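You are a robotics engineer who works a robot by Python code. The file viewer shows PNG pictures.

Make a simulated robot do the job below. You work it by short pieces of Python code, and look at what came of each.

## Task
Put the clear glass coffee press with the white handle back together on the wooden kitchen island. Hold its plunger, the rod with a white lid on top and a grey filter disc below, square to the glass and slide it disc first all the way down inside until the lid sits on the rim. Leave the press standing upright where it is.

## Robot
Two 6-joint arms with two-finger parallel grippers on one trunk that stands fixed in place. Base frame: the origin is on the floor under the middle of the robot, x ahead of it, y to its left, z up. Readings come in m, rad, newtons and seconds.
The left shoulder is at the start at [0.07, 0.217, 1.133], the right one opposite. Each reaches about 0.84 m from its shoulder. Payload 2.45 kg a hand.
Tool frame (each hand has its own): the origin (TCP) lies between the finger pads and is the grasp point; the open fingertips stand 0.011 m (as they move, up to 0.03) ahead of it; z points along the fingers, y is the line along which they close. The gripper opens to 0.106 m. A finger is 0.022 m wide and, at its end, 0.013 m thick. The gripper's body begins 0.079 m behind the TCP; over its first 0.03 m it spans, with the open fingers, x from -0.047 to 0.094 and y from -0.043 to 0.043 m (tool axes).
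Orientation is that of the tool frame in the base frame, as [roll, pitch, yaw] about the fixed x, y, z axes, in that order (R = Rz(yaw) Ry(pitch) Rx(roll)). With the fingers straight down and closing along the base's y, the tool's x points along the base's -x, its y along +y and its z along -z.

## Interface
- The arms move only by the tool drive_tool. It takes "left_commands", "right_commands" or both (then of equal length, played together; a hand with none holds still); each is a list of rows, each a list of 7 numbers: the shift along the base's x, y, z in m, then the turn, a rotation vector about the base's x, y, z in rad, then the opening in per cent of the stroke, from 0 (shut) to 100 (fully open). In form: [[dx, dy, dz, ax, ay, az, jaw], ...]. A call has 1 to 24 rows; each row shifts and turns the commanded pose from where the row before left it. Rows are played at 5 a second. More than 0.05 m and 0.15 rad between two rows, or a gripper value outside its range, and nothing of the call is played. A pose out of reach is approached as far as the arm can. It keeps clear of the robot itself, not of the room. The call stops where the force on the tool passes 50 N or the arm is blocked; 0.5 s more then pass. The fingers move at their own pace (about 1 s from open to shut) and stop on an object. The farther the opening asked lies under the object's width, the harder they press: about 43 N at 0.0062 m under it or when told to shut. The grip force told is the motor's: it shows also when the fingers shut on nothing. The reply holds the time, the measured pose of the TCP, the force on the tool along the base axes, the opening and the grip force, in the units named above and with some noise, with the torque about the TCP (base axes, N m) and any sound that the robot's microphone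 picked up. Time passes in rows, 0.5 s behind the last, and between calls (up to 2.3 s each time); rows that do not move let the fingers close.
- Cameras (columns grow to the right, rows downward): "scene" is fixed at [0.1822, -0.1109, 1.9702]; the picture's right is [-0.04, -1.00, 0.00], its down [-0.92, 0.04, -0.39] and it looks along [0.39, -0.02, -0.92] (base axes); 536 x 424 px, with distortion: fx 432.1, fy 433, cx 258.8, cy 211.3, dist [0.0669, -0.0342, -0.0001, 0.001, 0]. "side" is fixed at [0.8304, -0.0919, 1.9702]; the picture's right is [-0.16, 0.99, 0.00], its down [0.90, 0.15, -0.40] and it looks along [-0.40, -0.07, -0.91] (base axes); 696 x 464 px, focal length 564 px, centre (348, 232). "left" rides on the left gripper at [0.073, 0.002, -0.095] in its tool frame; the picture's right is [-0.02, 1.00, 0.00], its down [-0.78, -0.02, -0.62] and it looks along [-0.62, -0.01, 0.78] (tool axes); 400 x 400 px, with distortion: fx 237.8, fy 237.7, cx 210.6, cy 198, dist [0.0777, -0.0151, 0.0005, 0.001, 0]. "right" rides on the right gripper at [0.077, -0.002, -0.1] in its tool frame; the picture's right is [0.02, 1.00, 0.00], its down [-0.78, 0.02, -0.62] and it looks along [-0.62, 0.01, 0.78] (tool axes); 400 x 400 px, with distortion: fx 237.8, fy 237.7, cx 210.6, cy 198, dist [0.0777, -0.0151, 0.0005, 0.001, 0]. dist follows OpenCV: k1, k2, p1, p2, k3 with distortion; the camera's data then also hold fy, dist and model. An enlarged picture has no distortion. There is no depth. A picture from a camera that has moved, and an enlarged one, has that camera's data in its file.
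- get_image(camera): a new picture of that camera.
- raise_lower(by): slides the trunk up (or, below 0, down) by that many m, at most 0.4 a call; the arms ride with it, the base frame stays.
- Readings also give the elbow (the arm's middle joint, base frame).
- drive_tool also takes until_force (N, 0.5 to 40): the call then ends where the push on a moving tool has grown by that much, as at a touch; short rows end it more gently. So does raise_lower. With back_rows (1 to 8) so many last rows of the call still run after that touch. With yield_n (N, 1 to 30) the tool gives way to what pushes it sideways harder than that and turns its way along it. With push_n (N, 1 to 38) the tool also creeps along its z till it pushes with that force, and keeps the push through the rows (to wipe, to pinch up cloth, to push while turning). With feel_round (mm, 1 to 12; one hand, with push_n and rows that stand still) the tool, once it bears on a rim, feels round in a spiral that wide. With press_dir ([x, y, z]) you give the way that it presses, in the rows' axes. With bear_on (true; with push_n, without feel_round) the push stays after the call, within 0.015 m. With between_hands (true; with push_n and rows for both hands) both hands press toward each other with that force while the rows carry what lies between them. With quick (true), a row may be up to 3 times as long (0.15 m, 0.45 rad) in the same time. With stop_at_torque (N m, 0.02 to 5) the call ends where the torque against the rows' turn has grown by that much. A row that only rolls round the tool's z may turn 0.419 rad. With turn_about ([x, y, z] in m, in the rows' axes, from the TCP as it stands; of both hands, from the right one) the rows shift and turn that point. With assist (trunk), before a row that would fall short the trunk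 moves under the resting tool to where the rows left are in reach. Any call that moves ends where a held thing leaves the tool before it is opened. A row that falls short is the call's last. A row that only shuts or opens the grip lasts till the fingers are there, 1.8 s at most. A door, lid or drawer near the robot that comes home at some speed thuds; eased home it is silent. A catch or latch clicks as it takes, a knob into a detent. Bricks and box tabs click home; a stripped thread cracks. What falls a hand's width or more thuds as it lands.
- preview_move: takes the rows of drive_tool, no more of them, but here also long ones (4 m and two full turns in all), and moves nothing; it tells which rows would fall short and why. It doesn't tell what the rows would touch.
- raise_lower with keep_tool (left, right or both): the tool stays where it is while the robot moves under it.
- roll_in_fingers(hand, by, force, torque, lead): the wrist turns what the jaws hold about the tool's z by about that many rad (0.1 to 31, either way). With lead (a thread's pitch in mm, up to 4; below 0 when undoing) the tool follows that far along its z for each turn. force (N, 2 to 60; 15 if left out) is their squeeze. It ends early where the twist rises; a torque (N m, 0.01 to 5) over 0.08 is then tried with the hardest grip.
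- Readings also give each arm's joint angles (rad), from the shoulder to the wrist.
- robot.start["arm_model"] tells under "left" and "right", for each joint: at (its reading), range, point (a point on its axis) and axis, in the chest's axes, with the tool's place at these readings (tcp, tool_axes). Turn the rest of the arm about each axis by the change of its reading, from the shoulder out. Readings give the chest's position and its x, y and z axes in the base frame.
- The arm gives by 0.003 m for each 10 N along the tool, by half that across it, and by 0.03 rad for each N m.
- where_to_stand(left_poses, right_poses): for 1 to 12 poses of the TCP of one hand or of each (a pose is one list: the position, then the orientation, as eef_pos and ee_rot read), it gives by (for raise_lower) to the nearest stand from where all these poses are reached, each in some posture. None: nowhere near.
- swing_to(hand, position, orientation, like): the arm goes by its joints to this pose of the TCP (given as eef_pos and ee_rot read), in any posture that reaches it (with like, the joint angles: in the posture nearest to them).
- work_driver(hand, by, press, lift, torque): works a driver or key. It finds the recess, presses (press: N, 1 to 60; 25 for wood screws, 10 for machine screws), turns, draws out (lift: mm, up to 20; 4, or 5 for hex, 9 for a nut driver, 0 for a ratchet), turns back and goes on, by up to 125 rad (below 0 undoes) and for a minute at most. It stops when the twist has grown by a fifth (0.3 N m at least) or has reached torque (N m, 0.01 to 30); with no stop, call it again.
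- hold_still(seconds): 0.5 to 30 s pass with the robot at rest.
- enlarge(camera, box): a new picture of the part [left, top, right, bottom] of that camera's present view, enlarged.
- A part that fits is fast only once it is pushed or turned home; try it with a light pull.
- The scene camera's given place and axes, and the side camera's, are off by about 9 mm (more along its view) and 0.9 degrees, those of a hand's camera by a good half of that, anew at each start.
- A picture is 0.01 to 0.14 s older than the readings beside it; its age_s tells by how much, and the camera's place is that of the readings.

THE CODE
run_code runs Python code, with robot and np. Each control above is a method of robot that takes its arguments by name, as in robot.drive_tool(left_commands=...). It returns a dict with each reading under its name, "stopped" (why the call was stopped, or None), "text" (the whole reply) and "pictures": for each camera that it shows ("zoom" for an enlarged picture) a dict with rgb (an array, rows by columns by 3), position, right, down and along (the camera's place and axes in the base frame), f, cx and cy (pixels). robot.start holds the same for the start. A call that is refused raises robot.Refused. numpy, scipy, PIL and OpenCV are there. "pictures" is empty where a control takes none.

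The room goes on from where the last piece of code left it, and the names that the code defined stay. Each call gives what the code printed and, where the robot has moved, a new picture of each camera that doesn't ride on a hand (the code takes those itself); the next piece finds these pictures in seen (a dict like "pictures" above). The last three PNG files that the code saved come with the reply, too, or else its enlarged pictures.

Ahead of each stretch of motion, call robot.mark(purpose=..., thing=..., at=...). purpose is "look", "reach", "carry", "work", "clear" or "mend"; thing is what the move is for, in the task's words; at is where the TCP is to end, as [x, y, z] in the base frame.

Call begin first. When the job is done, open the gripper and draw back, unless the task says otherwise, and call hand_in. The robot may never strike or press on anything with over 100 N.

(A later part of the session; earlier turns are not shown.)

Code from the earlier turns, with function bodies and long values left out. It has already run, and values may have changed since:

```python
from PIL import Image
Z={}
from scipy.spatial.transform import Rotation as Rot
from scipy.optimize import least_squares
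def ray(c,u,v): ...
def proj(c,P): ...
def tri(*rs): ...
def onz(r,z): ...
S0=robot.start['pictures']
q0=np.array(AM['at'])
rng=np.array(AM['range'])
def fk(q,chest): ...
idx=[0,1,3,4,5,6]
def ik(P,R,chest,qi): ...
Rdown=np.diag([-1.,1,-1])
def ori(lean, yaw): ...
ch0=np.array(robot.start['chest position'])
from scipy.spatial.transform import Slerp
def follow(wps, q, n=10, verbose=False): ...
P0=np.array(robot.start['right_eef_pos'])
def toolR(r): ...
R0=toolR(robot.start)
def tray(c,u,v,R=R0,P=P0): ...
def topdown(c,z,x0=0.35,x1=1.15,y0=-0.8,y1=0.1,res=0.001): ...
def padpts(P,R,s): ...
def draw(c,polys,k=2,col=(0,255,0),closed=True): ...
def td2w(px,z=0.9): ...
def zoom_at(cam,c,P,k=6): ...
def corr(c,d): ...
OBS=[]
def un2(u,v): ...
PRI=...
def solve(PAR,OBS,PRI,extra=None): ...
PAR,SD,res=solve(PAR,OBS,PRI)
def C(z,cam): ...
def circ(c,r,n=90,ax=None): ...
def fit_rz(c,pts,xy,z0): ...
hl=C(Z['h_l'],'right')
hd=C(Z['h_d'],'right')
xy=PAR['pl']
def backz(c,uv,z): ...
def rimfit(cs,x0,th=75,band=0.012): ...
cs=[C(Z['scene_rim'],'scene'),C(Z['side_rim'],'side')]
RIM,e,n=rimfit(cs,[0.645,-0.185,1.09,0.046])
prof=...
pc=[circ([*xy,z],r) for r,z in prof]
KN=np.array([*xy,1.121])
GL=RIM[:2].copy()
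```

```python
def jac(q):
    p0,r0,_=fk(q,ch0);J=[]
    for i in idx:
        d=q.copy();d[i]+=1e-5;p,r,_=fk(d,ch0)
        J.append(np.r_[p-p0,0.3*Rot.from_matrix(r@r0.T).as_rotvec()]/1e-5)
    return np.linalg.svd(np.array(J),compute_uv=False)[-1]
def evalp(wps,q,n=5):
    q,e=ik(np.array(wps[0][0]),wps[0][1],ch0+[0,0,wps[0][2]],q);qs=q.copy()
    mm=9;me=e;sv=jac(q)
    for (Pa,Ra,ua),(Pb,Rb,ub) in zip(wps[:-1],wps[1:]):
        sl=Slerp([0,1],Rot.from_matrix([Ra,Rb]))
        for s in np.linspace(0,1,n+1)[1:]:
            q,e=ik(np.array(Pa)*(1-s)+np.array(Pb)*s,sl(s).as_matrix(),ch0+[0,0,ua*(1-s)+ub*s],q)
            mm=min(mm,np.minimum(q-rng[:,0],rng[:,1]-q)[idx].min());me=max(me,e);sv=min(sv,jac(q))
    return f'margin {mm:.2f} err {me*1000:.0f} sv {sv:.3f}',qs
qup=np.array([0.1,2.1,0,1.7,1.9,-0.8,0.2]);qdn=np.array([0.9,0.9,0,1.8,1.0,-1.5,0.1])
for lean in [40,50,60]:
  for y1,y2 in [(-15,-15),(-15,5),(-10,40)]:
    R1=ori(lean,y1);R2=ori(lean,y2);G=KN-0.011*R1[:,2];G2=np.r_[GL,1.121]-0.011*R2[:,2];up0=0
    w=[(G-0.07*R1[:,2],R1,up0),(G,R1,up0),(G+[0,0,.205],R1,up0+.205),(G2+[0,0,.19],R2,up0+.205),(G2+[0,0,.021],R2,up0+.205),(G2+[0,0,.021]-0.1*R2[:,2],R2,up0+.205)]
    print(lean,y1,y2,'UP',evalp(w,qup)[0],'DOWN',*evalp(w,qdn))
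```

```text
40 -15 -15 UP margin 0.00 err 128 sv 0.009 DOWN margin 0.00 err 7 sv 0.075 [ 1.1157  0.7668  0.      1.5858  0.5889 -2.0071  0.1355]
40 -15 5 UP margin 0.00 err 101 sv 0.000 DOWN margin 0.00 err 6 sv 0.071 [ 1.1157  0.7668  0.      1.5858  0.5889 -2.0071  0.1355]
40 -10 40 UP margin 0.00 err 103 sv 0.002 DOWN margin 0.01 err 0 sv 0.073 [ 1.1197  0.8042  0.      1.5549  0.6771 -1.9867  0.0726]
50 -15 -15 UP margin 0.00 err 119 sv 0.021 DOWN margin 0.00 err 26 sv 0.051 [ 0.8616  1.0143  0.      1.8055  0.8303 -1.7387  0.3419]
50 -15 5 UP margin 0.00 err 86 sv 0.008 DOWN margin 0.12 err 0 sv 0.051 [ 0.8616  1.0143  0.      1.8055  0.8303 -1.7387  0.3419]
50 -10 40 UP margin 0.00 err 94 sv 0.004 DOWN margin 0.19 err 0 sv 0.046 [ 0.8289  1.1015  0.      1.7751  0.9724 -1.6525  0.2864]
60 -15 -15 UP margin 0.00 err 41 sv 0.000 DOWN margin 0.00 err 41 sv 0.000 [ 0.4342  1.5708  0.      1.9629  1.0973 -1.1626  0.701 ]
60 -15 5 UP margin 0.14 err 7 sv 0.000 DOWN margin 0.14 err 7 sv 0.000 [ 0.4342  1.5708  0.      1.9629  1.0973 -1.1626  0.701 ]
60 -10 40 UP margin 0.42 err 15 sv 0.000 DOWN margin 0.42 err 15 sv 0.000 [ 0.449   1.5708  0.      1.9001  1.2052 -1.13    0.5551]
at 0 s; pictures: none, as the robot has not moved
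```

```python
for lean,y1 in [(48,-5),(48,5),(48,15),(50,10),(50,20)]:
    y2=40
    R1=ori(lean,y1);R2=ori(lean,y2);G=KN-0.011*R1[:,2];G2=np.r_[GL,1.121]-0.011*R2[:,2];up0=0
    w=[(G-0.065*R1[:,2],R1,up0),(G,R1,up0),(G+[0,0,.205],R1,up0+.205),(G2+[0,0,.19],R2,up0+.205),(G2+[0,0,.021],R2,up0+.205),(G2+[0,0,.021]-0.1*R2[:,2],R2,up0+.205)]
    s,qs=evalp(w,qdn);print(lean,y1,s,qs)
    for t in np.linspace(0,1,9):
        p,r,pts=fk(q0*(1-t)+qs*t,ch0)
        tips=[p+r@[0,sy*0.06,0.015] for sy in (-1,1)]
        print('  ',round(t,2),p,r[:,2],'tip-knob',np.round([np.linalg.norm(x-KN) for x in tips],3),'elbow',pts[3])
```

```text
48 -5 margin 0.15 err 0 sv 0.051 [ 0.8804  1.0685  0.      1.6878  1.0117 -1.6797  0.1552]
   0.0 [ 0.3222 -0.4949  1.2111] [ 0.0025 -0.0006 -1.    ] tip-knob [0.313 0.311] elbow [ 0.0341 -0.4745  1.2809]
   0.12 [ 0.3439 -0.5121  1.1918] [ 0.0951 -0.0121 -0.9954] tip-knob [0.292 0.282] elbow [ 0.0421 -0.4916  1.2485]
   0.25 [ 0.3696 -0.5241  1.1749] [ 0.1902 -0.0231 -0.9815] tip-knob [0.269 0.25 ] elbow [ 0.0545 -0.5041  1.2159]
   0.38 [ 0.3988 -0.5305  1.1612] [ 0.2867 -0.0332 -0.9574] tip-knob [0.242 0.217] elbow [ 0.0712 -0.5119  1.184 ]
   0.5 [ 0.4306 -0.5315  1.152 ] [ 0.3835 -0.0422 -0.9226] tip-knob [0.213 0.182] elbow [ 0.0917 -0.5148  1.1539]
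   0.62 [ 0.4641 -0.5272  1.1479] [ 0.479  -0.0498 -0.8764] tip-knob [0.181 0.147] elbow [ 0.1155 -0.5128  1.1262]
   0.75 [ 0.4982 -0.5177  1.1496] [ 0.5716 -0.0561 -0.8186] tip-knob [0.147 0.114] elbow [ 0.142  -0.506   1.1017]
   0.88 [ 0.5317 -0.5035  1.1576] [ 0.6594 -0.061  -0.7493] tip-knob [0.114 0.089] elbow [ 0.1704 -0.4943  1.0811]
   1.0 [ 0.5631 -0.4848  1.1719] [ 0.7403 -0.0648 -0.6691] tip-knob [0.086 0.086] elbow [ 0.1999 -0.4781  1.0647]
48 5 margin 0.15 err 0 sv 0.049 [ 0.8876  1.1181  0.      1.58    1.1838 -1.6277 -0.046 ]
   0.0 [ 0.3222 -0.4949  1.2111] [ 0.0025 -0.0006 -1.    ] tip-knob [0.313 0.311] elbow [ 0.0341 -0.4745  1.2809]
   0.12 [ 0.3443 -0.5112  1.1953] [ 0.1072  0.007  -0.9942] tip-knob [0.291 0.283] elbow [ 0.0412 -0.4908  1.25  ]
   0.25 [ 0.3699 -0.5231  1.1812] [ 0.2106  0.015  -0.9775] tip-knob [0.266 0.253] elbow [ 0.0525 -0.5031  1.2189]
   0.38 [ 0.3985 -0.5303  1.1695] [ 0.3114  0.0233 -0.95  ] tip-knob [0.239 0.222] elbow [ 0.0679 -0.5111  1.1885]
   0.5 [ 0.4295 -0.5327  1.1611] [ 0.4086  0.0316 -0.9122] tip-knob [0.21  0.189] elbow [ 0.0871 -0.5146  1.1597]
   0.62 [ 0.4623 -0.5303  1.1567] [ 0.501   0.0401 -0.8645] tip-knob [0.178 0.156] elbow [ 0.1095 -0.5138  1.1333]
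   0.75 [ 0.4962 -0.5231  1.1567] [ 0.5877  0.0484 -0.8077] tip-knob [0.146 0.124] elbow [ 0.1346 -0.5084  1.1098]
   0.88 [ 0.5301 -0.5112  1.1617] [ 0.6677  0.0567 -0.7423] tip-knob [0.114 0.097] elbow [ 0.1618 -0.4988  1.0898]
   1.0 [ 0.5631 -0.4947  1.1719] [ 0.7403  0.0648 -0.6691] tip-knob [0.086 0.086] elbow [ 0.1902 -0.4849  1.0739]
48 15 margin 0.15 err 0 sv 0.053 [ 0.9601  1.0881  0.      1.4323  1.2681 -1.6692 -0.283 ]
   0.0 [ 0.3222 -0.4949  1.2111] [ 0.0025 -0.0006 -1.    ] tip-knob [0.313 0.311] elbow [ 0.0341 -0.4745  1.2809]
   0.12 [ 0.3432 -0.5129  1.1987] [ 0.1183  0.0266 -0.9926] tip-knob [0.291 0.286] elbow [ 0.0406 -0.4913  1.2488]
   0.25 [ 0.3676 -0.5268  1.1871] [ 0.2286  0.0536 -0.9721] tip-knob [0.267 0.259] elbow [ 0.0521 -0.5037  1.2167]
   0.38 [ 0.3952 -0.5362  1.1768] [ 0.3318  0.0799 -0.94  ] tip-knob [0.241 0.23 ] elbow [ 0.0684 -0.5116  1.1858]
   0.5 [ 0.4258 -0.5407  1.1688] [ 0.4268  0.1051 -0.8982] tip-knob [0.212 0.199] elbow [ 0.0889 -0.5148  1.1569]
   0.62 [ 0.4587 -0.5399  1.1636] [ 0.5131  0.129  -0.8486] tip-knob [0.181 0.167] elbow [ 0.1133 -0.5132  1.131 ]
   0.75 [ 0.4934 -0.5337  1.162 ] [ 0.5903  0.1515 -0.7929] tip-knob [0.148 0.134] elbow [ 0.1406 -0.507   1.1089]
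   0.88 [ 0.5291 -0.5219  1.1646] [ 0.6584  0.1725 -0.7326] tip-knob [0.115 0.104] elbow [ 0.1701 -0.4961  1.0911]
   1.0 [ 0.5648 -0.5044  1.1719] [ 0.7178  0.1923 -0.6691] tip-knob [0.086 0.086] elbow [ 0.2007 -0.4809  1.0781]
50 10 margin 0.19 err 0 sv 0.042 [ 0.8317  1.1919  0.      1.5454  1.3266 -1.5333 -0.1413]
   0.0 [ 0.3222 -0.4949  1.2111] [ 0.0025 -0.0006 -1.    ] tip-knob [0.313 0.311] elbow [ 0.0341 -0.4745  1.2809]
   0.12 [ 0.346  -0.5092  1.1966] [ 0.1135  0.0168 -0.9934] tip-knob [0.288 0.283] elbow [ 0.0408 -0.4898  1.2524]
   0.25 [ 0.3725 -0.5198  1.1837] [ 0.222   0.0345 -0.9744] tip-knob [0.261 0.253] elbow [ 0.051  -0.5015  1.2236]
   0.38 [ 0.4012 -0.5266  1.1731] [ 0.3266  0.0523 -0.9437] tip-knob [0.233 0.222] elbow [ 0.0646 -0.5096  1.1953]
   0.5 [ 0.4319 -0.5294  1.1653] [ 0.4262  0.0698 -0.9019] tip-knob [0.203 0.191] elbow [ 0.0813 -0.514   1.1681]
   0.62 [ 0.4639 -0.5281  1.1607] [ 0.5197  0.0867 -0.85  ] tip-knob [0.172 0.159] elbow [ 0.1008 -0.5146  1.1425]
   0.75 [ 0.4967 -0.5227  1.1598] [ 0.606   0.103  -0.7888] tip-knob [0.141 0.128] elbow [ 0.1228 -0.5114  1.1191]
   0.88 [ 0.5296 -0.5133  1.1627] [ 0.6845  0.1185 -0.7194] tip-knob [0.111 0.102] elbow [ 0.1466 -0.5044  1.0984]
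   1.0 [ 0.5621 -0.4998  1.1699] [ 0.7544  0.133  -0.6428] tip-knob [0.086 0.086] elbow [ 0.1719 -0.4937  1.0808]
50 20 margin 0.19 err 0 sv 0.051 [ 0.9499  1.1113  0.      1.3735  1.3616 -1.6372 -0.3945]
   0.0 [ 0.3222 -0.4949  1.2111] [ 0.0025 -0.0006 -1.    ] tip-knob [0.313 0.311] elbow [ 0.0341 -0.4745  1.2809]
   0.12 [ 0.3437 -0.5124  1.2001] [ 0.124   0.0373 -0.9916] tip-knob [0.29  0.287] elbow [ 0.0404 -0.4909  1.2495]
   0.25 [ 0.3683 -0.5263  1.1896] [ 0.2386  0.0747 -0.9683] tip-knob [0.265 0.261] elbow [ 0.0514 -0.5032  1.2182]
   0.38 [ 0.3957 -0.536   1.1802] [ 0.3445  0.1108 -0.9322] tip-knob [0.238 0.232] elbow [ 0.0671 -0.5112  1.1879]
   0.5 [ 0.4259 -0.5413  1.1724] [ 0.4405  0.1451 -0.8859] tip-knob [0.209 0.203] elbow [ 0.0869 -0.5147  1.1595]
   0.62 [ 0.4585 -0.5416  1.1669] [ 0.5261  0.1774 -0.8317] tip-knob [0.179 0.171] elbow [ 0.1103 -0.5136  1.1339]
   0.75 [ 0.4929 -0.5366  1.1643] [ 0.601   0.2076 -0.7718] tip-knob [0.146 0.139] elbow [ 0.1367 -0.5081  1.1118]
   0.88 [ 0.5286 -0.526   1.1651] [ 0.6654  0.2357 -0.7083] tip-knob [0.114 0.108] elbow [ 0.1653 -0.4982  1.0938]
   1.0 [ 0.5647 -0.5097  1.1699] [ 0.7198  0.262  -0.6428] tip-knob [0.086 0.086] elbow [ 0.1951 -0.484   1.0804]
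at 0 s; pictures: none, as the robot has not moved
```

```python
LEAN=50;R1=ori(LEAN,20);R2=ori(LEAN,40);G=KN-0.011*R1[:,2];PRE=G-0.065*R1[:,2]
qs,e=ik(PRE,R1,ch0,qdn);print(qs,e)
def show(r):
    print('stopped',r['stopped']);
    for k in ['clock','right_eef_pos','right_ee_rot','right_force','right_moment','right_finger_gap','right_grip_force','right_joint angles','chest position']: print(' ',k,r.get(k))
robot.mark(purpose='reach',thing='plunger',at=G.tolist())
r=robot.swing_to(hand='right',position=PRE.tolist(),orientation=Rot.from_matrix(R1).as_euler('xyz').tolist(),like=qs.tolist())
print(r['text']);rA=r
print(PRE,Rot.from_matrix(toolR(r)@R1.T).as_rotvec())
H1=robot.get_image(camera='right')['pictures']['right']
Ra=toolR(r);Pa=np.array(r['right_eef_pos'])
print('cam in tool',Ra.T@(H1['position']-Pa),Ra.T@H1['along'])
prof=[(0.0436,0.9274),(0.0436,0.9354),(0.0436,1.0624),(0.0487,1.079),(0.0487,1.09),(0.0155,1.1145),(0.0155,1.127),(0.002,1.097)]
pc=[circ([*xy,z],r_) for r_,z in prof]
Image.fromarray(draw(C(H1,'right'),pc[2:]+[circ(RIM[:3],RIM[3])])).save('a.png')
Z['h1_l']=zoom_at('right',C(H1,'right'),[*xy,1.09],2.4)
Image.fromarray(draw(C(Z['h1_l'],'right'),pc[2:],3)).save('b.png')
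```

```text
[ 0.9499  1.1113  0.      1.3735  1.3616 -1.6372 -0.3945] 4.3153856033450237e-10
clock: 2.6
left_eef_pos: [0.401, 0.336, 1.0483]
left_ee_rot: [-3.141, -0.002, -3.14]
left_force: [-0.1, -0.1, -0.1]
left_moment: [-0.01, 0.04, -0.05]
left_finger_gap: 0.1059
left_grip_force: 0.0
left_joint angles: [0.005, 2.4, 0.0, 2.039, 2.346, -1.237, 0.33]
left_elbow: [0.1, 0.4197, 1.3538]
right_eef_pos: [0.5644, -0.5103, 1.1694]
right_ee_rot: [3.135, 0.876, -2.797]
right_force: [0.2, -0.5, 0.4]
right_moment: [0.03, 0.0, -0.01]
right_finger_gap: 0.1061
right_grip_force: 0.0
right_joint angles: [0.024, 2.021, 0.0, 1.379, 2.508, -0.937, -0.663]
right_elbow: [0.0981, -0.4862, 1.2655]
trunk travel left (down, up): [-0.606, 0.334]
chest position: [0.0029, -0.0013, 1.1321]
chest axes: [[1.0, 0.0, -0.0021], [0.0, 1.0, 0.0006], [0.0021, -0.0006, 1.0]]
[ 0.5647 -0.5097  1.1699] [ 0.0051 -0.0017  0.0006]
cam in tool [ 0.0745 -0.0015 -0.0999] [-0.6205  0.0128  0.7841]
at 3 s; pictures: scene, side, a.png, b.png
```

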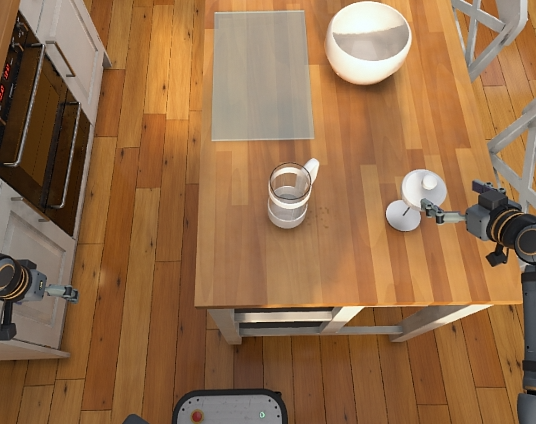

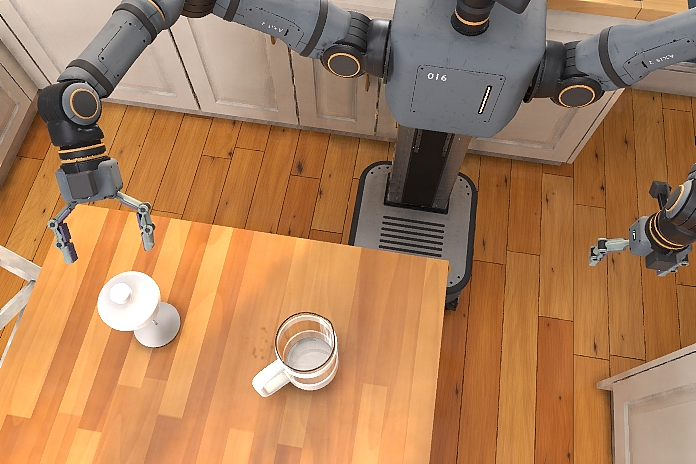

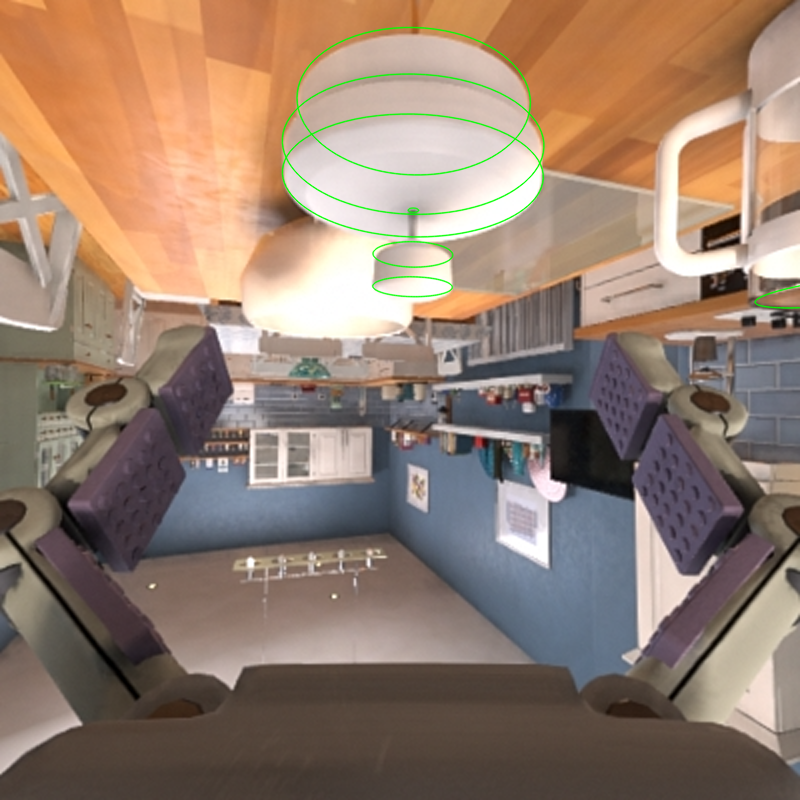

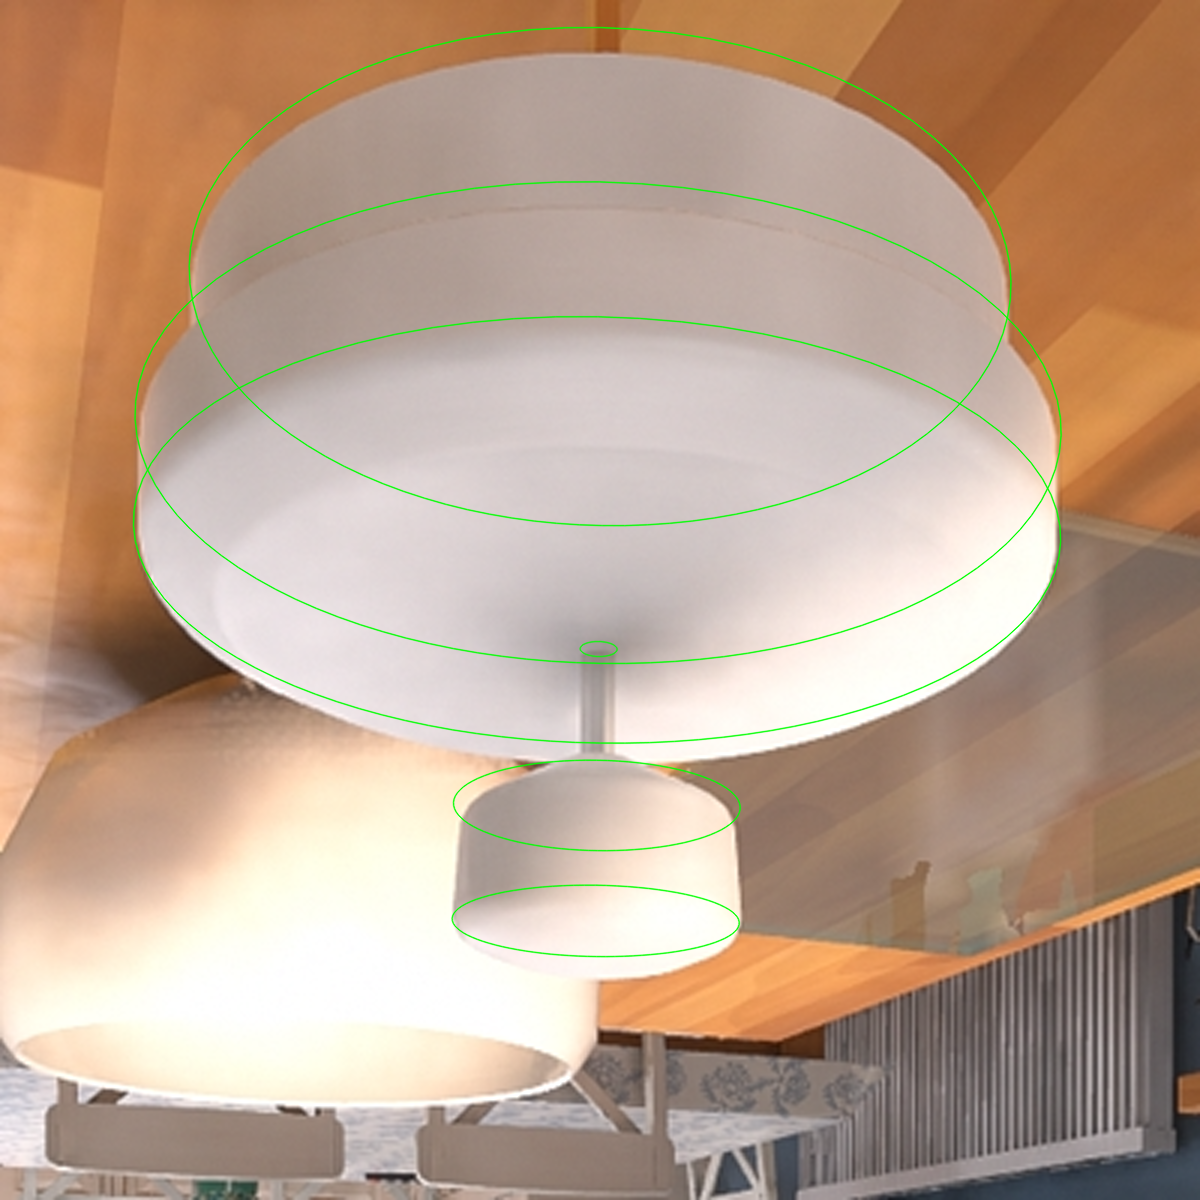

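```python
qn=np.array(rA['right_joint angles'])
rs=np.random.RandomState(0)
def allik(P,R,up=0,n=40):
    out=[]
    for i in range(n):
        q,e=ik(np.array(P),R,ch0+[0,0,up],rs.uniform(rng[:,0],rng[:,1]))
        if e<1e-4 and not any(np.abs(q-o).max()<0.02 for o in out): out.append(q)
    return np.array(out)
print('pre\n',allik(PRE,R1));print('grasp\n',allik(G,R1))
for y2 in [0,20,40]:
  for dz in [-0.015,-0.185]:
    Rb=ori(50,y2);Pb=np.r_[GL,1.121+dz]-0.011*Rb[:,2]
    print(y2,dz,'\n',allik(Pb,Rb))
    print(robot.where_to_stand(right_poses=[[*Pb,*Rot.from_matrix(Rb).as_euler('xyz')]])['text'])
    rv=Rot.from_matrix(Rb@R1.T).as_rotvec()
    print(robot.preview_move(right_commands=[[*((G-PRE)/2),0,0,0,50]]*2+[[*((Pb-G)/10),*(rv/10),50]]*10)['text'])
```

```text
pre
 [[ 0.9499  1.1113  0.      1.3735  1.3616 -1.6372 -0.3945]
 [ 0.0093  2.0295  0.      1.3739 -0.6215  0.9315  2.4695]
 [ 0.0087  2.0304  0.      1.3734  2.5217 -0.9316 -0.6728]]
grasp
 [[ 0.9428  0.9596  0.      1.3216  1.2132 -1.5838 -0.4367]
 [-0.2731  2.1821  0.      1.3214  2.8491 -0.759  -0.8617]
 [-0.2726  2.1814  0.      1.3222 -0.2939  0.7585  2.2806]]
0 -0.015 
 [[ 0.8729 -0.1133  0.      1.8777 -0.1185 -1.8778 -0.0354]]
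by: 0.0
right hand would fall short: row 8, 9, 10, 11, 12 (row 8: joint 2 at its end (1 is at the shoulder); short by 0.016 m and 0.017 rad; another posture of the arm reaches the last pose; with assist the robot looks for a place from which the rows are in reach)
0 -0.185 
 [[ 0.4186 -0.1243  0.      1.9396 -0.1118 -1.4849 -0.0445]]
by: 0.0
right hand would fall short: row 9, 10, 11, 12 (row 9: joint 2 at its end (1 is at the shoulder); short by 0.037 m and 0.035 rad; another posture of the arm reaches the last pose; with assist the robot looks for a place from which the rows are in reach)
20 -0.015 
 [[ 0.8892  0.14    0.      1.8313  0.4235 -1.8568 -0.1104]]
by: 0.0
right hand would fall short: row 7, 8, 9, 10, 11, 12 (row 7: joint 4 at its end (1 is at the shoulder); short by 0.011 m and 0.0 rad; another posture of the arm reaches the last pose; with assist the robot looks for a place from which the rows are in reach)
20 -0.185 
 [[ 0.4455  0.1519  0.      1.8928  0.4068 -1.485  -0.203 ]]
by: 0.0
right hand would fall short: row 8, 9, 10, 11, 12 (row 8: joint 4 at its end (1 is at the shoulder); short by 0.036 m and 0.0 rad; another posture of the arm reaches the last pose; with assist the robot looks for a place from which the rows are in reach)
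40 -0.015 
 [[ 0.942   0.2961  0.      1.6662  0.8353 -1.8124 -0.3209]]
by: 0.0
right hand would fall short: row 4, 5, 6, 7, 8, 9, 10, 11, 12 (row 4: joint 4 at its end (1 is at the shoulder); short by 0.01 m and 0.017 rad; another posture of the arm reaches the last pose; with assist the robot looks for a place from which the rows are in reach)
40 -0.185 
 [[ 0.524   0.3178  0.      1.7276  0.8274 -1.4901 -0.4838]]
by: 0.0
right hand would fall short: row 5, 6, 7, 8, 9, 10, 11, 12 (row 5: joint 4 at its end (1 is at the shoulder); short by 0.023 m and 0.017 rad; another posture of the arm reaches the last pose; with assist the robot looks for a place from which the rows are in reach)
at 3 s; pictures: scene, side
```

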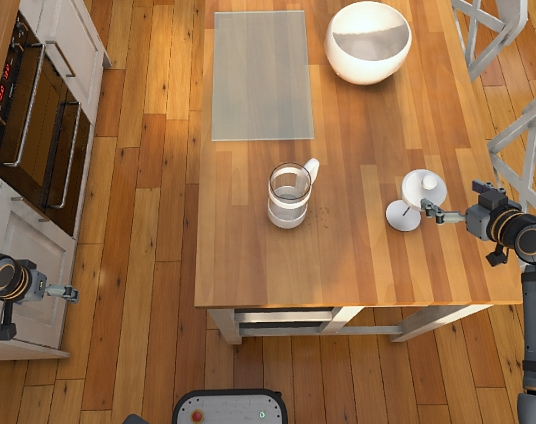

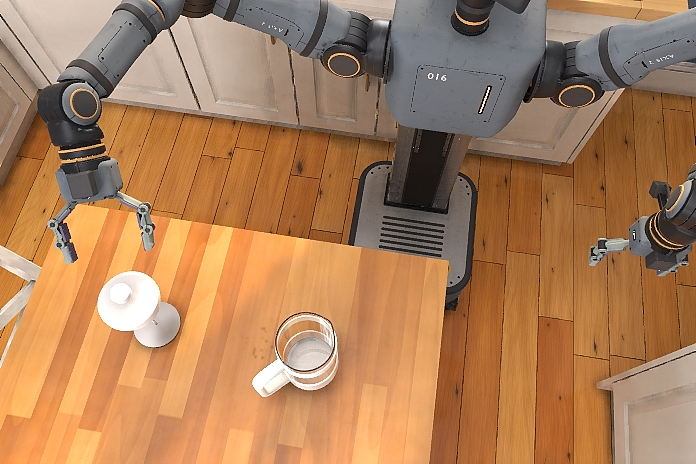

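```python
for y1 in [5,10]:
  Rg=ori(50,y1);Gg=KN-0.011*Rg[:,2];qg,e=ik(Gg,Rg,ch0,qn);print('grasp',y1,qg,e,jac(qg))
  dT=Rg.T@(np.r_[xy,0.9274]-Gg);aT=Rg.T@[0,0,1]
  for y2,dz in [(40,0.0),(30,0.0)]:
    Rb=ori(50,y2);Pb=np.r_[GL,1.121+dz]-0.011*Rb[:,2];qb,e=ik(Pb,Rb,ch0,qdn);print(' to',y2,qb)
    for t in np.linspace(0,1,11):
        p,r_,pts=fk(qg*(1-t)+qb*t,ch0+[0,0,.22])
        print('   ',round(t,1),p,'disc',p+r_@dT,'tilt',round(np.degrees(np.arccos(min(1,(r_@aT)[2]))),1))
# cartesian crossings
Rg=ori(50,5);Gg=KN-0.011*Rg[:,2];Rb=ori(50,40);Pb=np.r_[GL,1.11]-0.011*Rb[:,2]
def seg(Pa_,Ra_,Pb_,Rb_,n,j): return [[*((np.array(Pb_)-Pa_)/n),*(Rot.from_matrix(Rb_@Ra_.T).as_rotvec()/n),j]]*n
for back in [0.05,0.06,0.07,0.08,0.1]:
    Pm=Gg+[-back,0,0]
    print(back,ik(Pm,Rg,ch0,qn),robot.preview_move(right_commands=seg(PRE,R1,Gg,Rg,2,50)+seg(Gg,Rg,Pm,Rg,3,50)+seg(Pm,Rg,Pb,Rb,9,50))['text'])
```

```text
grasp 5 [-0.1562  2.1562  0.      1.5145  2.3499 -0.5876 -0.2426] 1.7312500475392593e-09 0.045196611641821975
 to 40 [ 0.9851  0.2897  0.      1.6464  0.8318 -1.8364 -0.3135]
    0.0 [ 0.611  -0.4905  1.3481] disc [ 0.6194 -0.4897  1.1474] tilt 0.0
    0.1 [ 0.5879 -0.506   1.329 ] disc [ 0.5921 -0.4976  1.1284] tilt 2.4
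    0.2 [ 0.5736 -0.5089  1.306 ] disc [ 0.5742 -0.4937  1.1058] tilt 4.5
    0.3 [ 0.5687 -0.4995  1.2831] disc [ 0.5664 -0.4792  1.0833] tilt 6.1
    0.4 [ 0.5725 -0.4789  1.2639] disc [ 0.5681 -0.4554  1.0645] tilt 7.0
    0.5 [ 0.5835 -0.4482  1.2518] disc [ 0.578  -0.4234  1.0526] tilt 7.3
    0.6 [ 0.5988 -0.4088  1.2494] disc [ 0.5934 -0.3848  1.05  ] tilt 7.0
    0.7 [ 0.6153 -0.3622  1.258 ] disc [ 0.6111 -0.3408  1.0583] tilt 6.0
    0.8 [ 0.6292 -0.3102  1.278 ] disc [ 0.6274 -0.2929  1.0779] tilt 4.4
    0.9 [ 0.6367 -0.2544  1.3087] disc [ 0.6386 -0.2426  1.1082] tilt 2.4
    1.0 [ 0.6346 -0.1968  1.3481] disc [ 0.641  -0.1914  1.1474] tilt 0.0
 to 30 [ 0.9532  0.2286  0.      1.743   0.6483 -1.8513 -0.1909]
    0.0 [ 0.611  -0.4905  1.3481] disc [ 0.6194 -0.4897  1.1474] tilt 0.0
    0.1 [ 0.5871 -0.5041  1.323 ] disc [ 0.5891 -0.4962  1.1223] tilt 2.7
    0.2 [ 0.5726 -0.5046  1.2955] disc [ 0.5695 -0.491   1.0951] tilt 4.7
    0.3 [ 0.5681 -0.4928  1.2696] disc [ 0.5613 -0.4757  1.0696] tilt 6.1
    0.4 [ 0.5727 -0.4703  1.2492] disc [ 0.5637 -0.4517  1.0494] tilt 6.8
    0.5 [ 0.5846 -0.4384  1.2375] disc [ 0.5751 -0.4202  1.0377] tilt 6.7
    0.6 [ 0.6007 -0.3988  1.2367] disc [ 0.5924 -0.3826  1.0367] tilt 5.9
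    0.7 [ 0.6175 -0.353   1.248 ] disc [ 0.6119 -0.3397  1.0477] tilt 4.7
    0.8 [ 0.6312 -0.3028  1.2714] disc [ 0.6294 -0.2928  1.0708] tilt 3.2
    0.9 [ 0.6377 -0.2498  1.3056] disc [ 0.6404 -0.243   1.1049] tilt 1.5
    1.0 [ 0.6337 -0.1956  1.3481] disc [ 0.641  -0.1914  1.1474] tilt 0.0
grasp 10 [-0.1825  2.155   0.      1.4585  2.5232 -0.6283 -0.4655] 2.120027158764652e-09 0.04650147873738933
 to 40 [ 0.9851  0.2897  0.      1.6464  0.8318 -1.8364 -0.3135]
    0.0 [ 0.6111 -0.4912  1.3481] disc [ 0.6194 -0.4897  1.1474] tilt 0.0
    0.1 [ 0.5856 -0.5051  1.3272] disc [ 0.5893 -0.4946  1.1266] tilt 2.8
    0.2 [ 0.5693 -0.5061  1.3024] disc [ 0.5689 -0.4881  1.1023] tilt 5.1
    0.3 [ 0.5631 -0.495   1.2779] disc [ 0.5592 -0.4717  1.0784] tilt 6.8
    0.4 [ 0.5663 -0.4731  1.2576] disc [ 0.5599 -0.4467  1.0586] tilt 7.8
    0.5 [ 0.5772 -0.4416  1.2449] disc [ 0.5695 -0.4147  1.046 ] tilt 8.0
    0.6 [ 0.5931 -0.4022  1.2425] disc [ 0.5855 -0.3769  1.0434] tilt 7.4
    0.7 [ 0.6107 -0.3563  1.2518] disc [ 0.6047 -0.3345  1.0523] tilt 6.2
    0.8 [ 0.626  -0.3057  1.2734] disc [ 0.6231 -0.2887  1.0732] tilt 4.4
    0.9 [ 0.6351 -0.252   1.3061] disc [ 0.6365 -0.2406  1.1056] tilt 2.3
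    1.0 [ 0.6346 -0.1968  1.3481] disc [ 0.641  -0.1914  1.1474] tilt 0.0
 to 30 [ 0.9532  0.2286  0.      1.743   0.6483 -1.8513 -0.1909]
    0.0 [ 0.6111 -0.4912  1.3481] disc [ 0.6194 -0.4897  1.1474] tilt 0.0
    0.1 [ 0.5845 -0.5032  1.3208] disc [ 0.5857 -0.4932  1.1202] tilt 3.1
    0.2 [ 0.5679 -0.5017  1.2911] disc [ 0.5631 -0.4854  1.091 ] tilt 5.5
    0.3 [ 0.562  -0.4882  1.2633] disc [ 0.5526 -0.4681  1.0637] tilt 7.1
    0.4 [ 0.5659 -0.4643  1.2415] disc [ 0.5537 -0.443   1.0422] tilt 7.7
    0.5 [ 0.5778 -0.4316  1.229 ] disc [ 0.5648 -0.4116  1.0296] tilt 7.6
    0.6 [ 0.5948 -0.3919  1.2283] disc [ 0.5831 -0.3749  1.0285] tilt 6.7
    0.7 [ 0.6129 -0.3468  1.2405] disc [ 0.6045 -0.3337  1.0402] tilt 5.2
    0.8 [ 0.6282 -0.2981  1.2657] disc [ 0.6244 -0.2889  1.0651] tilt 3.5
    0.9 [ 0.6363 -0.2471  1.3025] disc [ 0.6381 -0.2412  1.1017] tilt 1.7
    1.0 [ 0.6337 -0.1956  1.3481] disc [ 0.641  -0.1914  1.1474] tilt 0.0
0.05 (array([ 0.3922,  1.5709,  0.    ,  1.6927,  1.5836, -1.0933,  0.0467]), np.float64(0.0010162425428663613)) every row is in reach
0.06 (array([ 0.4096,  1.5709,  0.    ,  1.6932,  1.588 , -1.1336,  0.0463]), np.float64(0.0075997696381705955)) right hand would fall short: row 5 (row 5: the arm can't take that pose from this posture; short by 0.012 m and 0.0 rad; another posture of the arm reaches the last pose; with assist the robot looks for a place from which the rows are in reach)
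0.07 (array([ 0.4273,  1.5709,  0.    ,  1.6938,  1.5922, -1.1742,  0.0463]), np.float64(0.014072755641984992)) right hand would fall short: row 5 (row 5: the arm can't take that pose from this posture; short by 0.022 m and 0.0 rad; another posture of the arm reaches the last pose; with assist the robot looks for a place from which the rows are in reach)
0.08 (array([ 0.445 ,  1.5709,  0.    ,  1.6944,  1.5964, -1.2148,  0.0466]), np.float64(0.020439260362111158)) right hand would fall short: row 4, 5 (row 4: the arm can't take that pose from this posture; short by 0.005 m and 0.0 rad; another posture of the arm reaches the last pose; with assist the robot looks for a place from which the rows are in reach)
0.1 (array([ 0.481 ,  1.5709,  0.    ,  1.696 ,  1.6042, -1.2961,  0.048 ]), np.float64(0.03286945422971992)) right hand would fall short: row 4, 5 (row 4: the arm can't take that pose from this posture; short by 0.018 m and 0.0 rad; another posture of the arm reaches the last pose; with assist the robot looks for a place from which the rows are in reach)
at 3 s; pictures: scene, side
```

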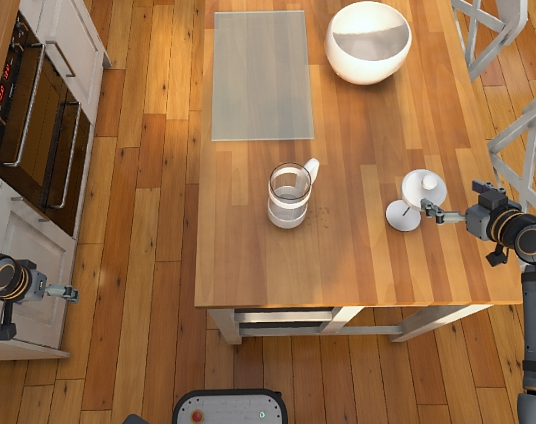

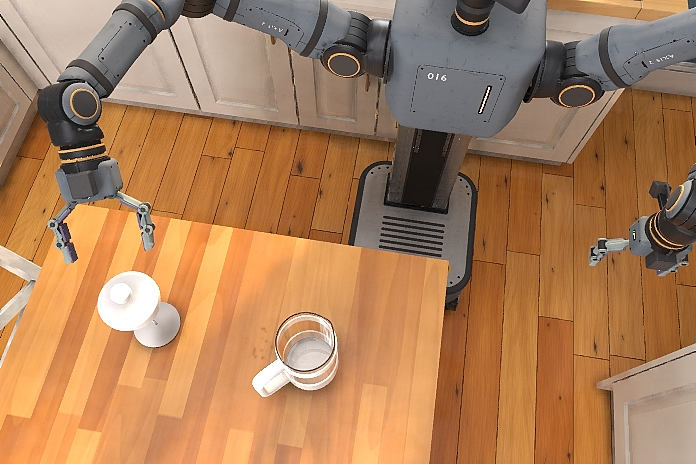

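```python
KN=np.array([xy[0]+0.001,xy[1]+0.0003,1.122])
for lean,y1 in [(53,5),(54,5),(54,10),(55,10),(56,15)]:
    Rg=ori(lean,y1);Gg=KN-0.011*Rg[:,2];Rb=ori(lean,40);Pb=np.r_[GL,1.11]-0.011*Rb[:,2]
    lo,hi=0,0.12
    for i in range(10):
        m=(lo+hi)/2
        if ik(Gg-m*Rg[:,2],Rg,ch0,qn)[1]>2e-5: hi=m
        else: lo=m
    qg=ik(Gg,Rg,ch0,qdn)[0]
    print(lean,y1,'boundary d',round(lo,4),Gg-lo*Rg[:,2],qg,round(jac(qg),3))
    for ex in [-0.002,0,0.002,0.004]:
        Pm=Gg-(lo+ex)*Rg[:,2]
        print('   ',ex,robot.preview_move(right_commands=seg(PRE,R1,Pm,Rg,4,70)+seg(Pm,Rg,Gg,Rg,5,55)+seg(Gg,Rg,Pb,Rb,9,50))['text'][:150])
```

```text
53 5 boundary d 0.075 [ 0.552  -0.4954  1.1738] [ 0.7758  1.0417  0.      1.5503  1.1152 -1.4166 -0.081 ] 0.06
    -0.002 right hand would fall short: row 14, 15, 16, 17, 18 (row 14: joint 4 at its end (1 is at the shoulder); short by 0.031 m and 0.07 rad; another posture
    0 every row is in reach
    0.002 every row is in reach
    0.004 every row is in reach
54 5 boundary d 0.0641 [ 0.5599 -0.4947  1.1661] [ 0.7493  1.0646  0.      1.5631  1.1382 -1.3785 -0.0716] 0.057
    -0.002 right hand would fall short: row 14, 15, 16, 17, 18 (row 14: joint 4 at its end (1 is at the shoulder); short by 0.03 m and 0.07 rad; another posture 
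    0 every row is in reach
    0.002 every row is in reach
    0.004 every row is in reach
54 10 boundary d 0.0704 [ 0.5555 -0.5009  1.1699] [ 0.7732  1.0621  0.      1.5047  1.2158 -1.3889 -0.1883] 0.058
    -0.002 every row is in reach
    0 every row is in reach
    0.002 every row is in reach
    0.004 every row is in reach
55 10 boundary d 0.0604 [ 0.5628 -0.4996  1.1629] [ 0.7462  1.0846  0.      1.5165  1.2417 -1.3504 -0.1823] 0.056
    -0.002 every row is in reach
    0 every row is in reach
    0.002 every row is in reach
    0.004 every row is in reach
56 15 boundary d 0.0635 [ 0.5607 -0.5054  1.1637] [ 0.7579  1.0879  0.      1.4599  1.3318 -1.3465 -0.3019] 0.056
    -0.002 right hand would fall short: row 13, 14, 15, 16, 17, 18 (row 13: joint 4 at its end (1 is at the shoulder); short by 0.031 m and 0.052 rad; another po
    0 every row is in reach
    0.002 every row is in reach
    0.004 every row is in reach
at 3 s; pictures: scene, side
```

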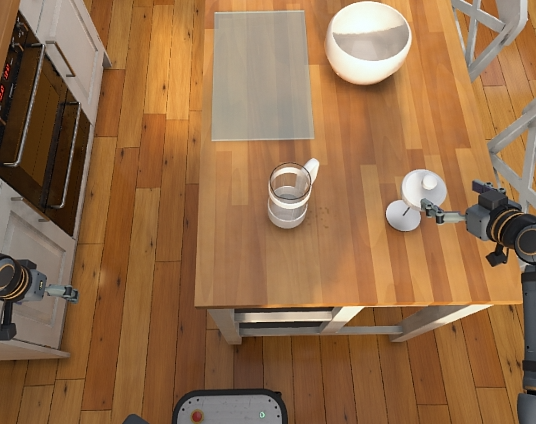

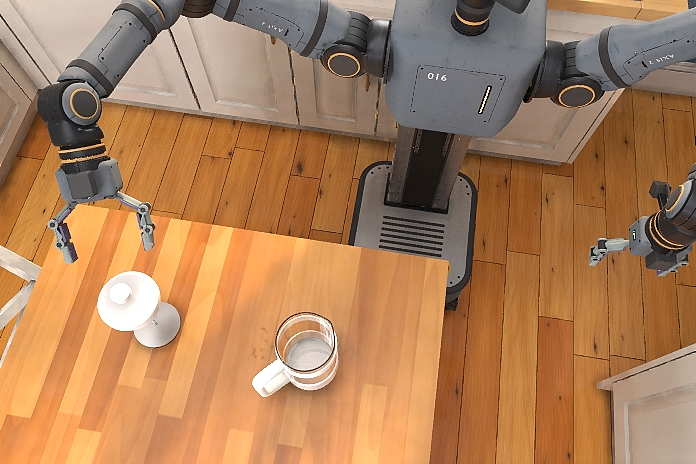

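```python
LEAN=56;Rg=ori(LEAN,13);Gg=KN-0.011*Rg[:,2];Rb=ori(LEAN,40);Pb=np.r_[GL,1.11]-0.011*Rb[:,2]
lo,hi=0,0.12
for i in range(10):
    m=(lo+hi)/2
    if ik(Gg-m*Rg[:,2],Rg,ch0,qn)[1]>2e-5: hi=m
    else: lo=m
Pm=Gg-(lo+0.002)*Rg[:,2];Pe=Gg-0.006*Rg[:,2]
rows=seg(PRE,R1,Pm,Rg,4,75)+seg(Pm,Rg,Pe,Rg,6,55)
t=robot.preview_move(right_commands=rows+seg(Pe,Rg,Pb,Rb,9,50))['text'];print(lo,t)
assert t.startswith('every row')
robot.mark(purpose='reach',thing='plunger',at=Gg.tolist())
r=robot.drive_tool(right_commands=[list(map(float,x)) for x in rows]);show(r);rB=r
CP,CR=Pe.copy(),Rg.copy()
print(CP,Rot.from_matrix(toolR(r)@CR.T).as_rotvec())
H2=robot.get_image(camera='right')['pictures']['right']
Image.fromarray(draw(C(H2,'right'),pc[2:])).save('a.png')
Z['h2_k']=zoom_at('right',C(H2,'right'),KN,2.5)
Image.fromarray(draw(C(Z['h2_k'],'right'),pc[5:],3)).save('b.png')
```

```text
0.057890624999999994 every row is in reach
stopped None
  clock 5.0
  right_eef_pos [0.6076, -0.4925, 1.1311]
  right_ee_rot [3.139, 0.971, -2.917]
  right_force [0.3, -0.1, 0.6]
  right_moment [0.03, -0.02, -0.02]
  right_finger_gap 0.058
  right_grip_force 0.1
  right_joint angles [0.728, 1.133, 0.0, 1.504, 1.34, -1.325, -0.237]
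  chest position [0.0024, -0.0006, 1.1325]
[ 0.6067 -0.4926  1.1315] [-0.      0.0065 -0.0002]
at 5 s; pictures: scene, side, a.png, b.png
```

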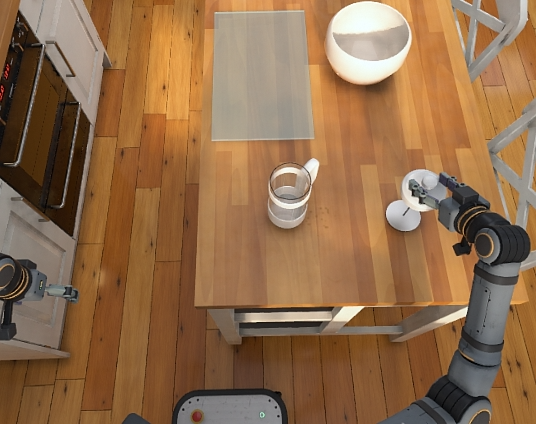

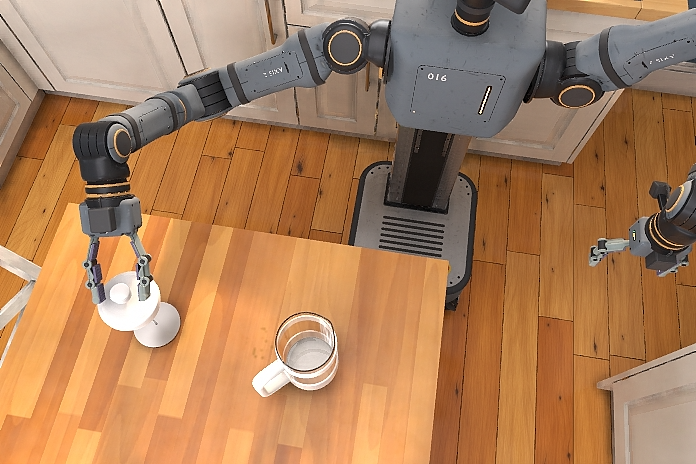

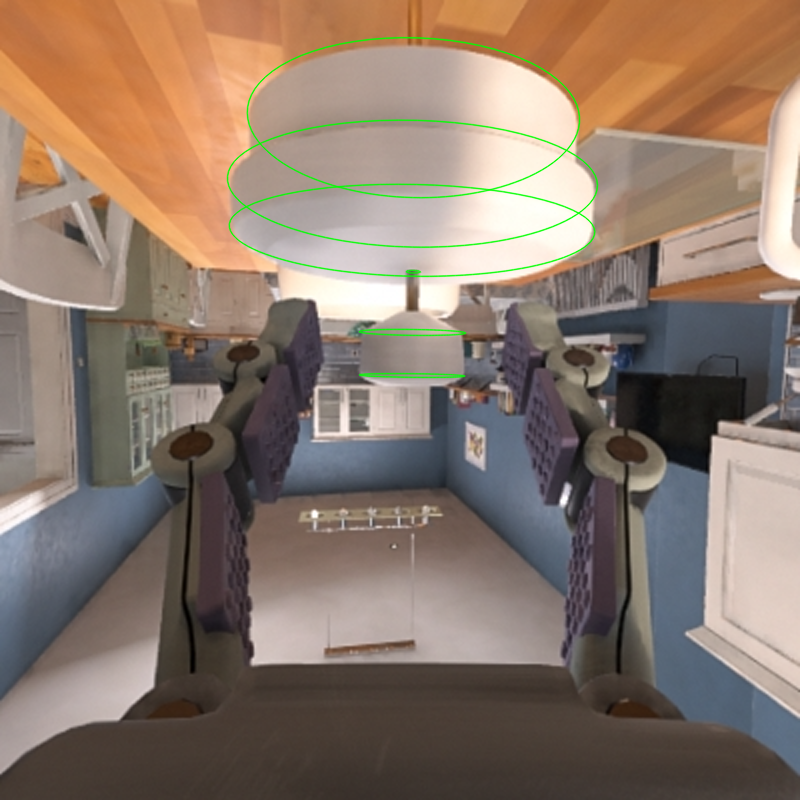

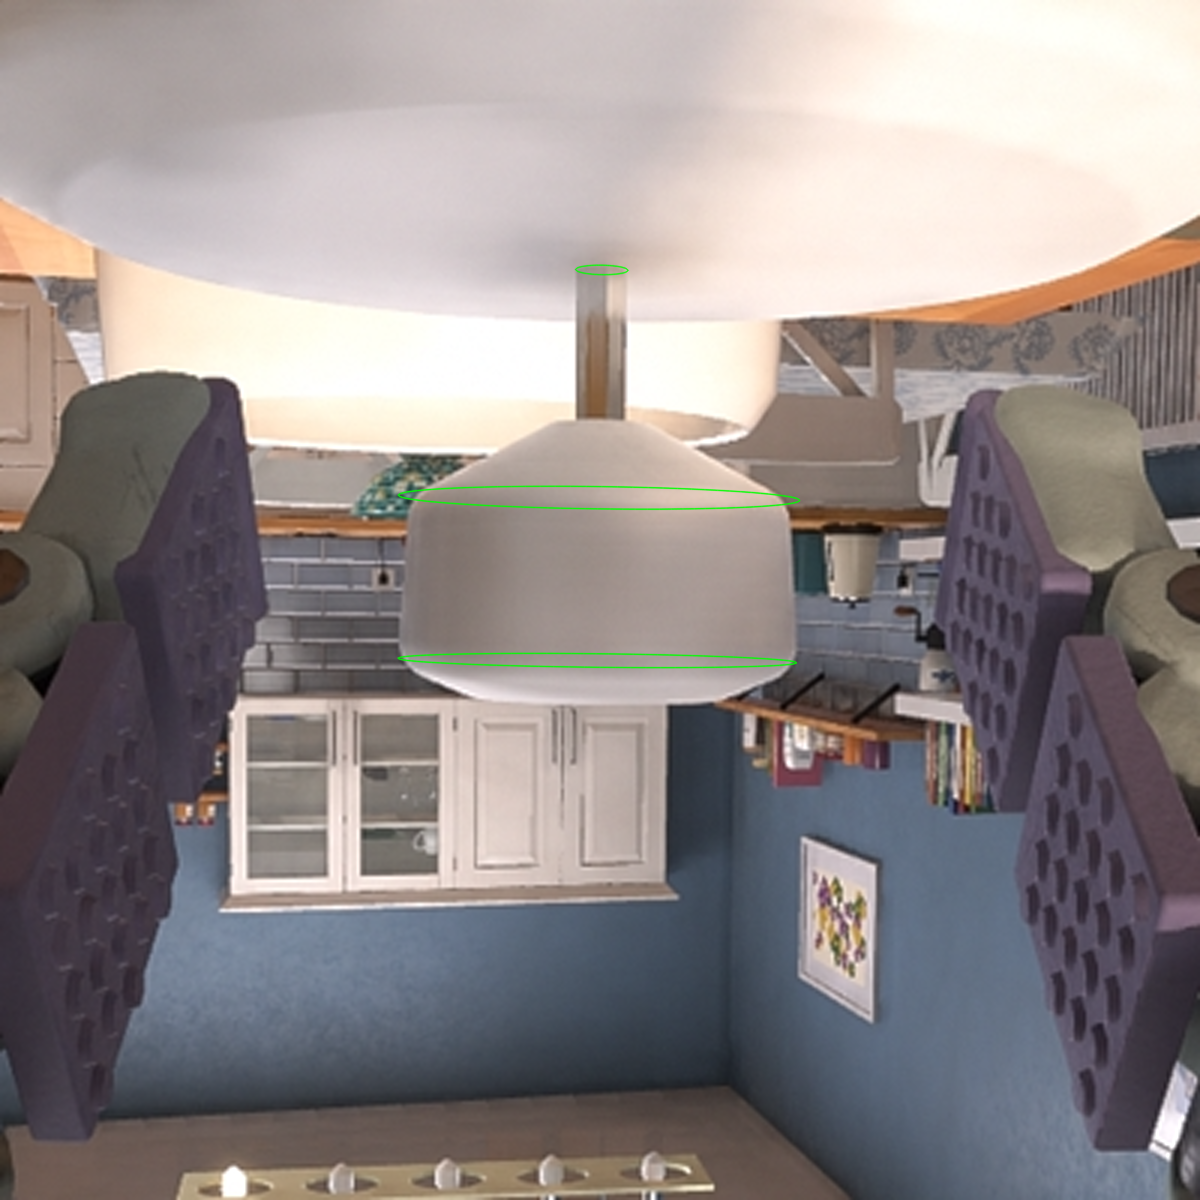

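```python
c=C(Z['h2_k'],'right');Rm=toolR(rB);Pmes=np.array(rB['right_eef_pos'])
un3=lambda u,v:((u+.5)/3-.5,(v+.5)/3-.5)
for a,b in [((236,384),(970,397)),((267,612),(934,622)),((160,572),(1045,583)),((197,800),(996,808))]:
    o,d1=tray(c,*un3(*a),Rm,Pmes);o,d2=tray(c,*un3(*b),Rm,Pmes)
    s=np.linalg.lstsq(np.c_[-d1,d2],np.array([0,0.058,0]),rcond=None)[0]
    print(o+d1*s[0],o+d2*s[1])
for a,b,w in [((400,660),(797,664),0.0308),((409,505),(789,510),0.0295)]:
    o,d1=tray(c,*un3(*a),Rm,Pmes);o,d2=tray(c,*un3(*b),Rm,Pmes)
    s=np.linalg.lstsq(np.c_[-d1,d2],np.array([0,w,0]),rcond=None)[0]
    print('knob',o+(d1*s[0]+d2*s[1])/2)
print('KN in tool',Rm.T@(KN-Pmes))
a=zoom_at('scene',C(S0['scene'],'scene'),KN,6);b=zoom_at('side',C(S0['side'],'side'),KN,6)
Image.fromarray(draw(a,[])).save('a.png');Image.fromarray(draw(b,[])).save('b.png')
Z['h2_full']=robot.enlarge(camera='right',box=[103,0,309,206])['pictures']['zoom']
```

```text
[ 0.0124 -0.0287  0.0267] [0.0123 0.0293 0.0266]
[-0.0098 -0.0288  0.0272] [-0.0098  0.0292  0.0271]
[ 0.0143 -0.0284 -0.0029] [ 0.0144  0.0296 -0.0029]
[-0.0056 -0.0287 -0.0026] [-0.0055  0.0293 -0.0026]
knob [-0.0028  0.0002  0.0111]
knob [0.0064 0.0001 0.0187]
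KN in tool [0.0001 0.0001 0.016 ]
at 5 s; pictures: a.png, b.png
```

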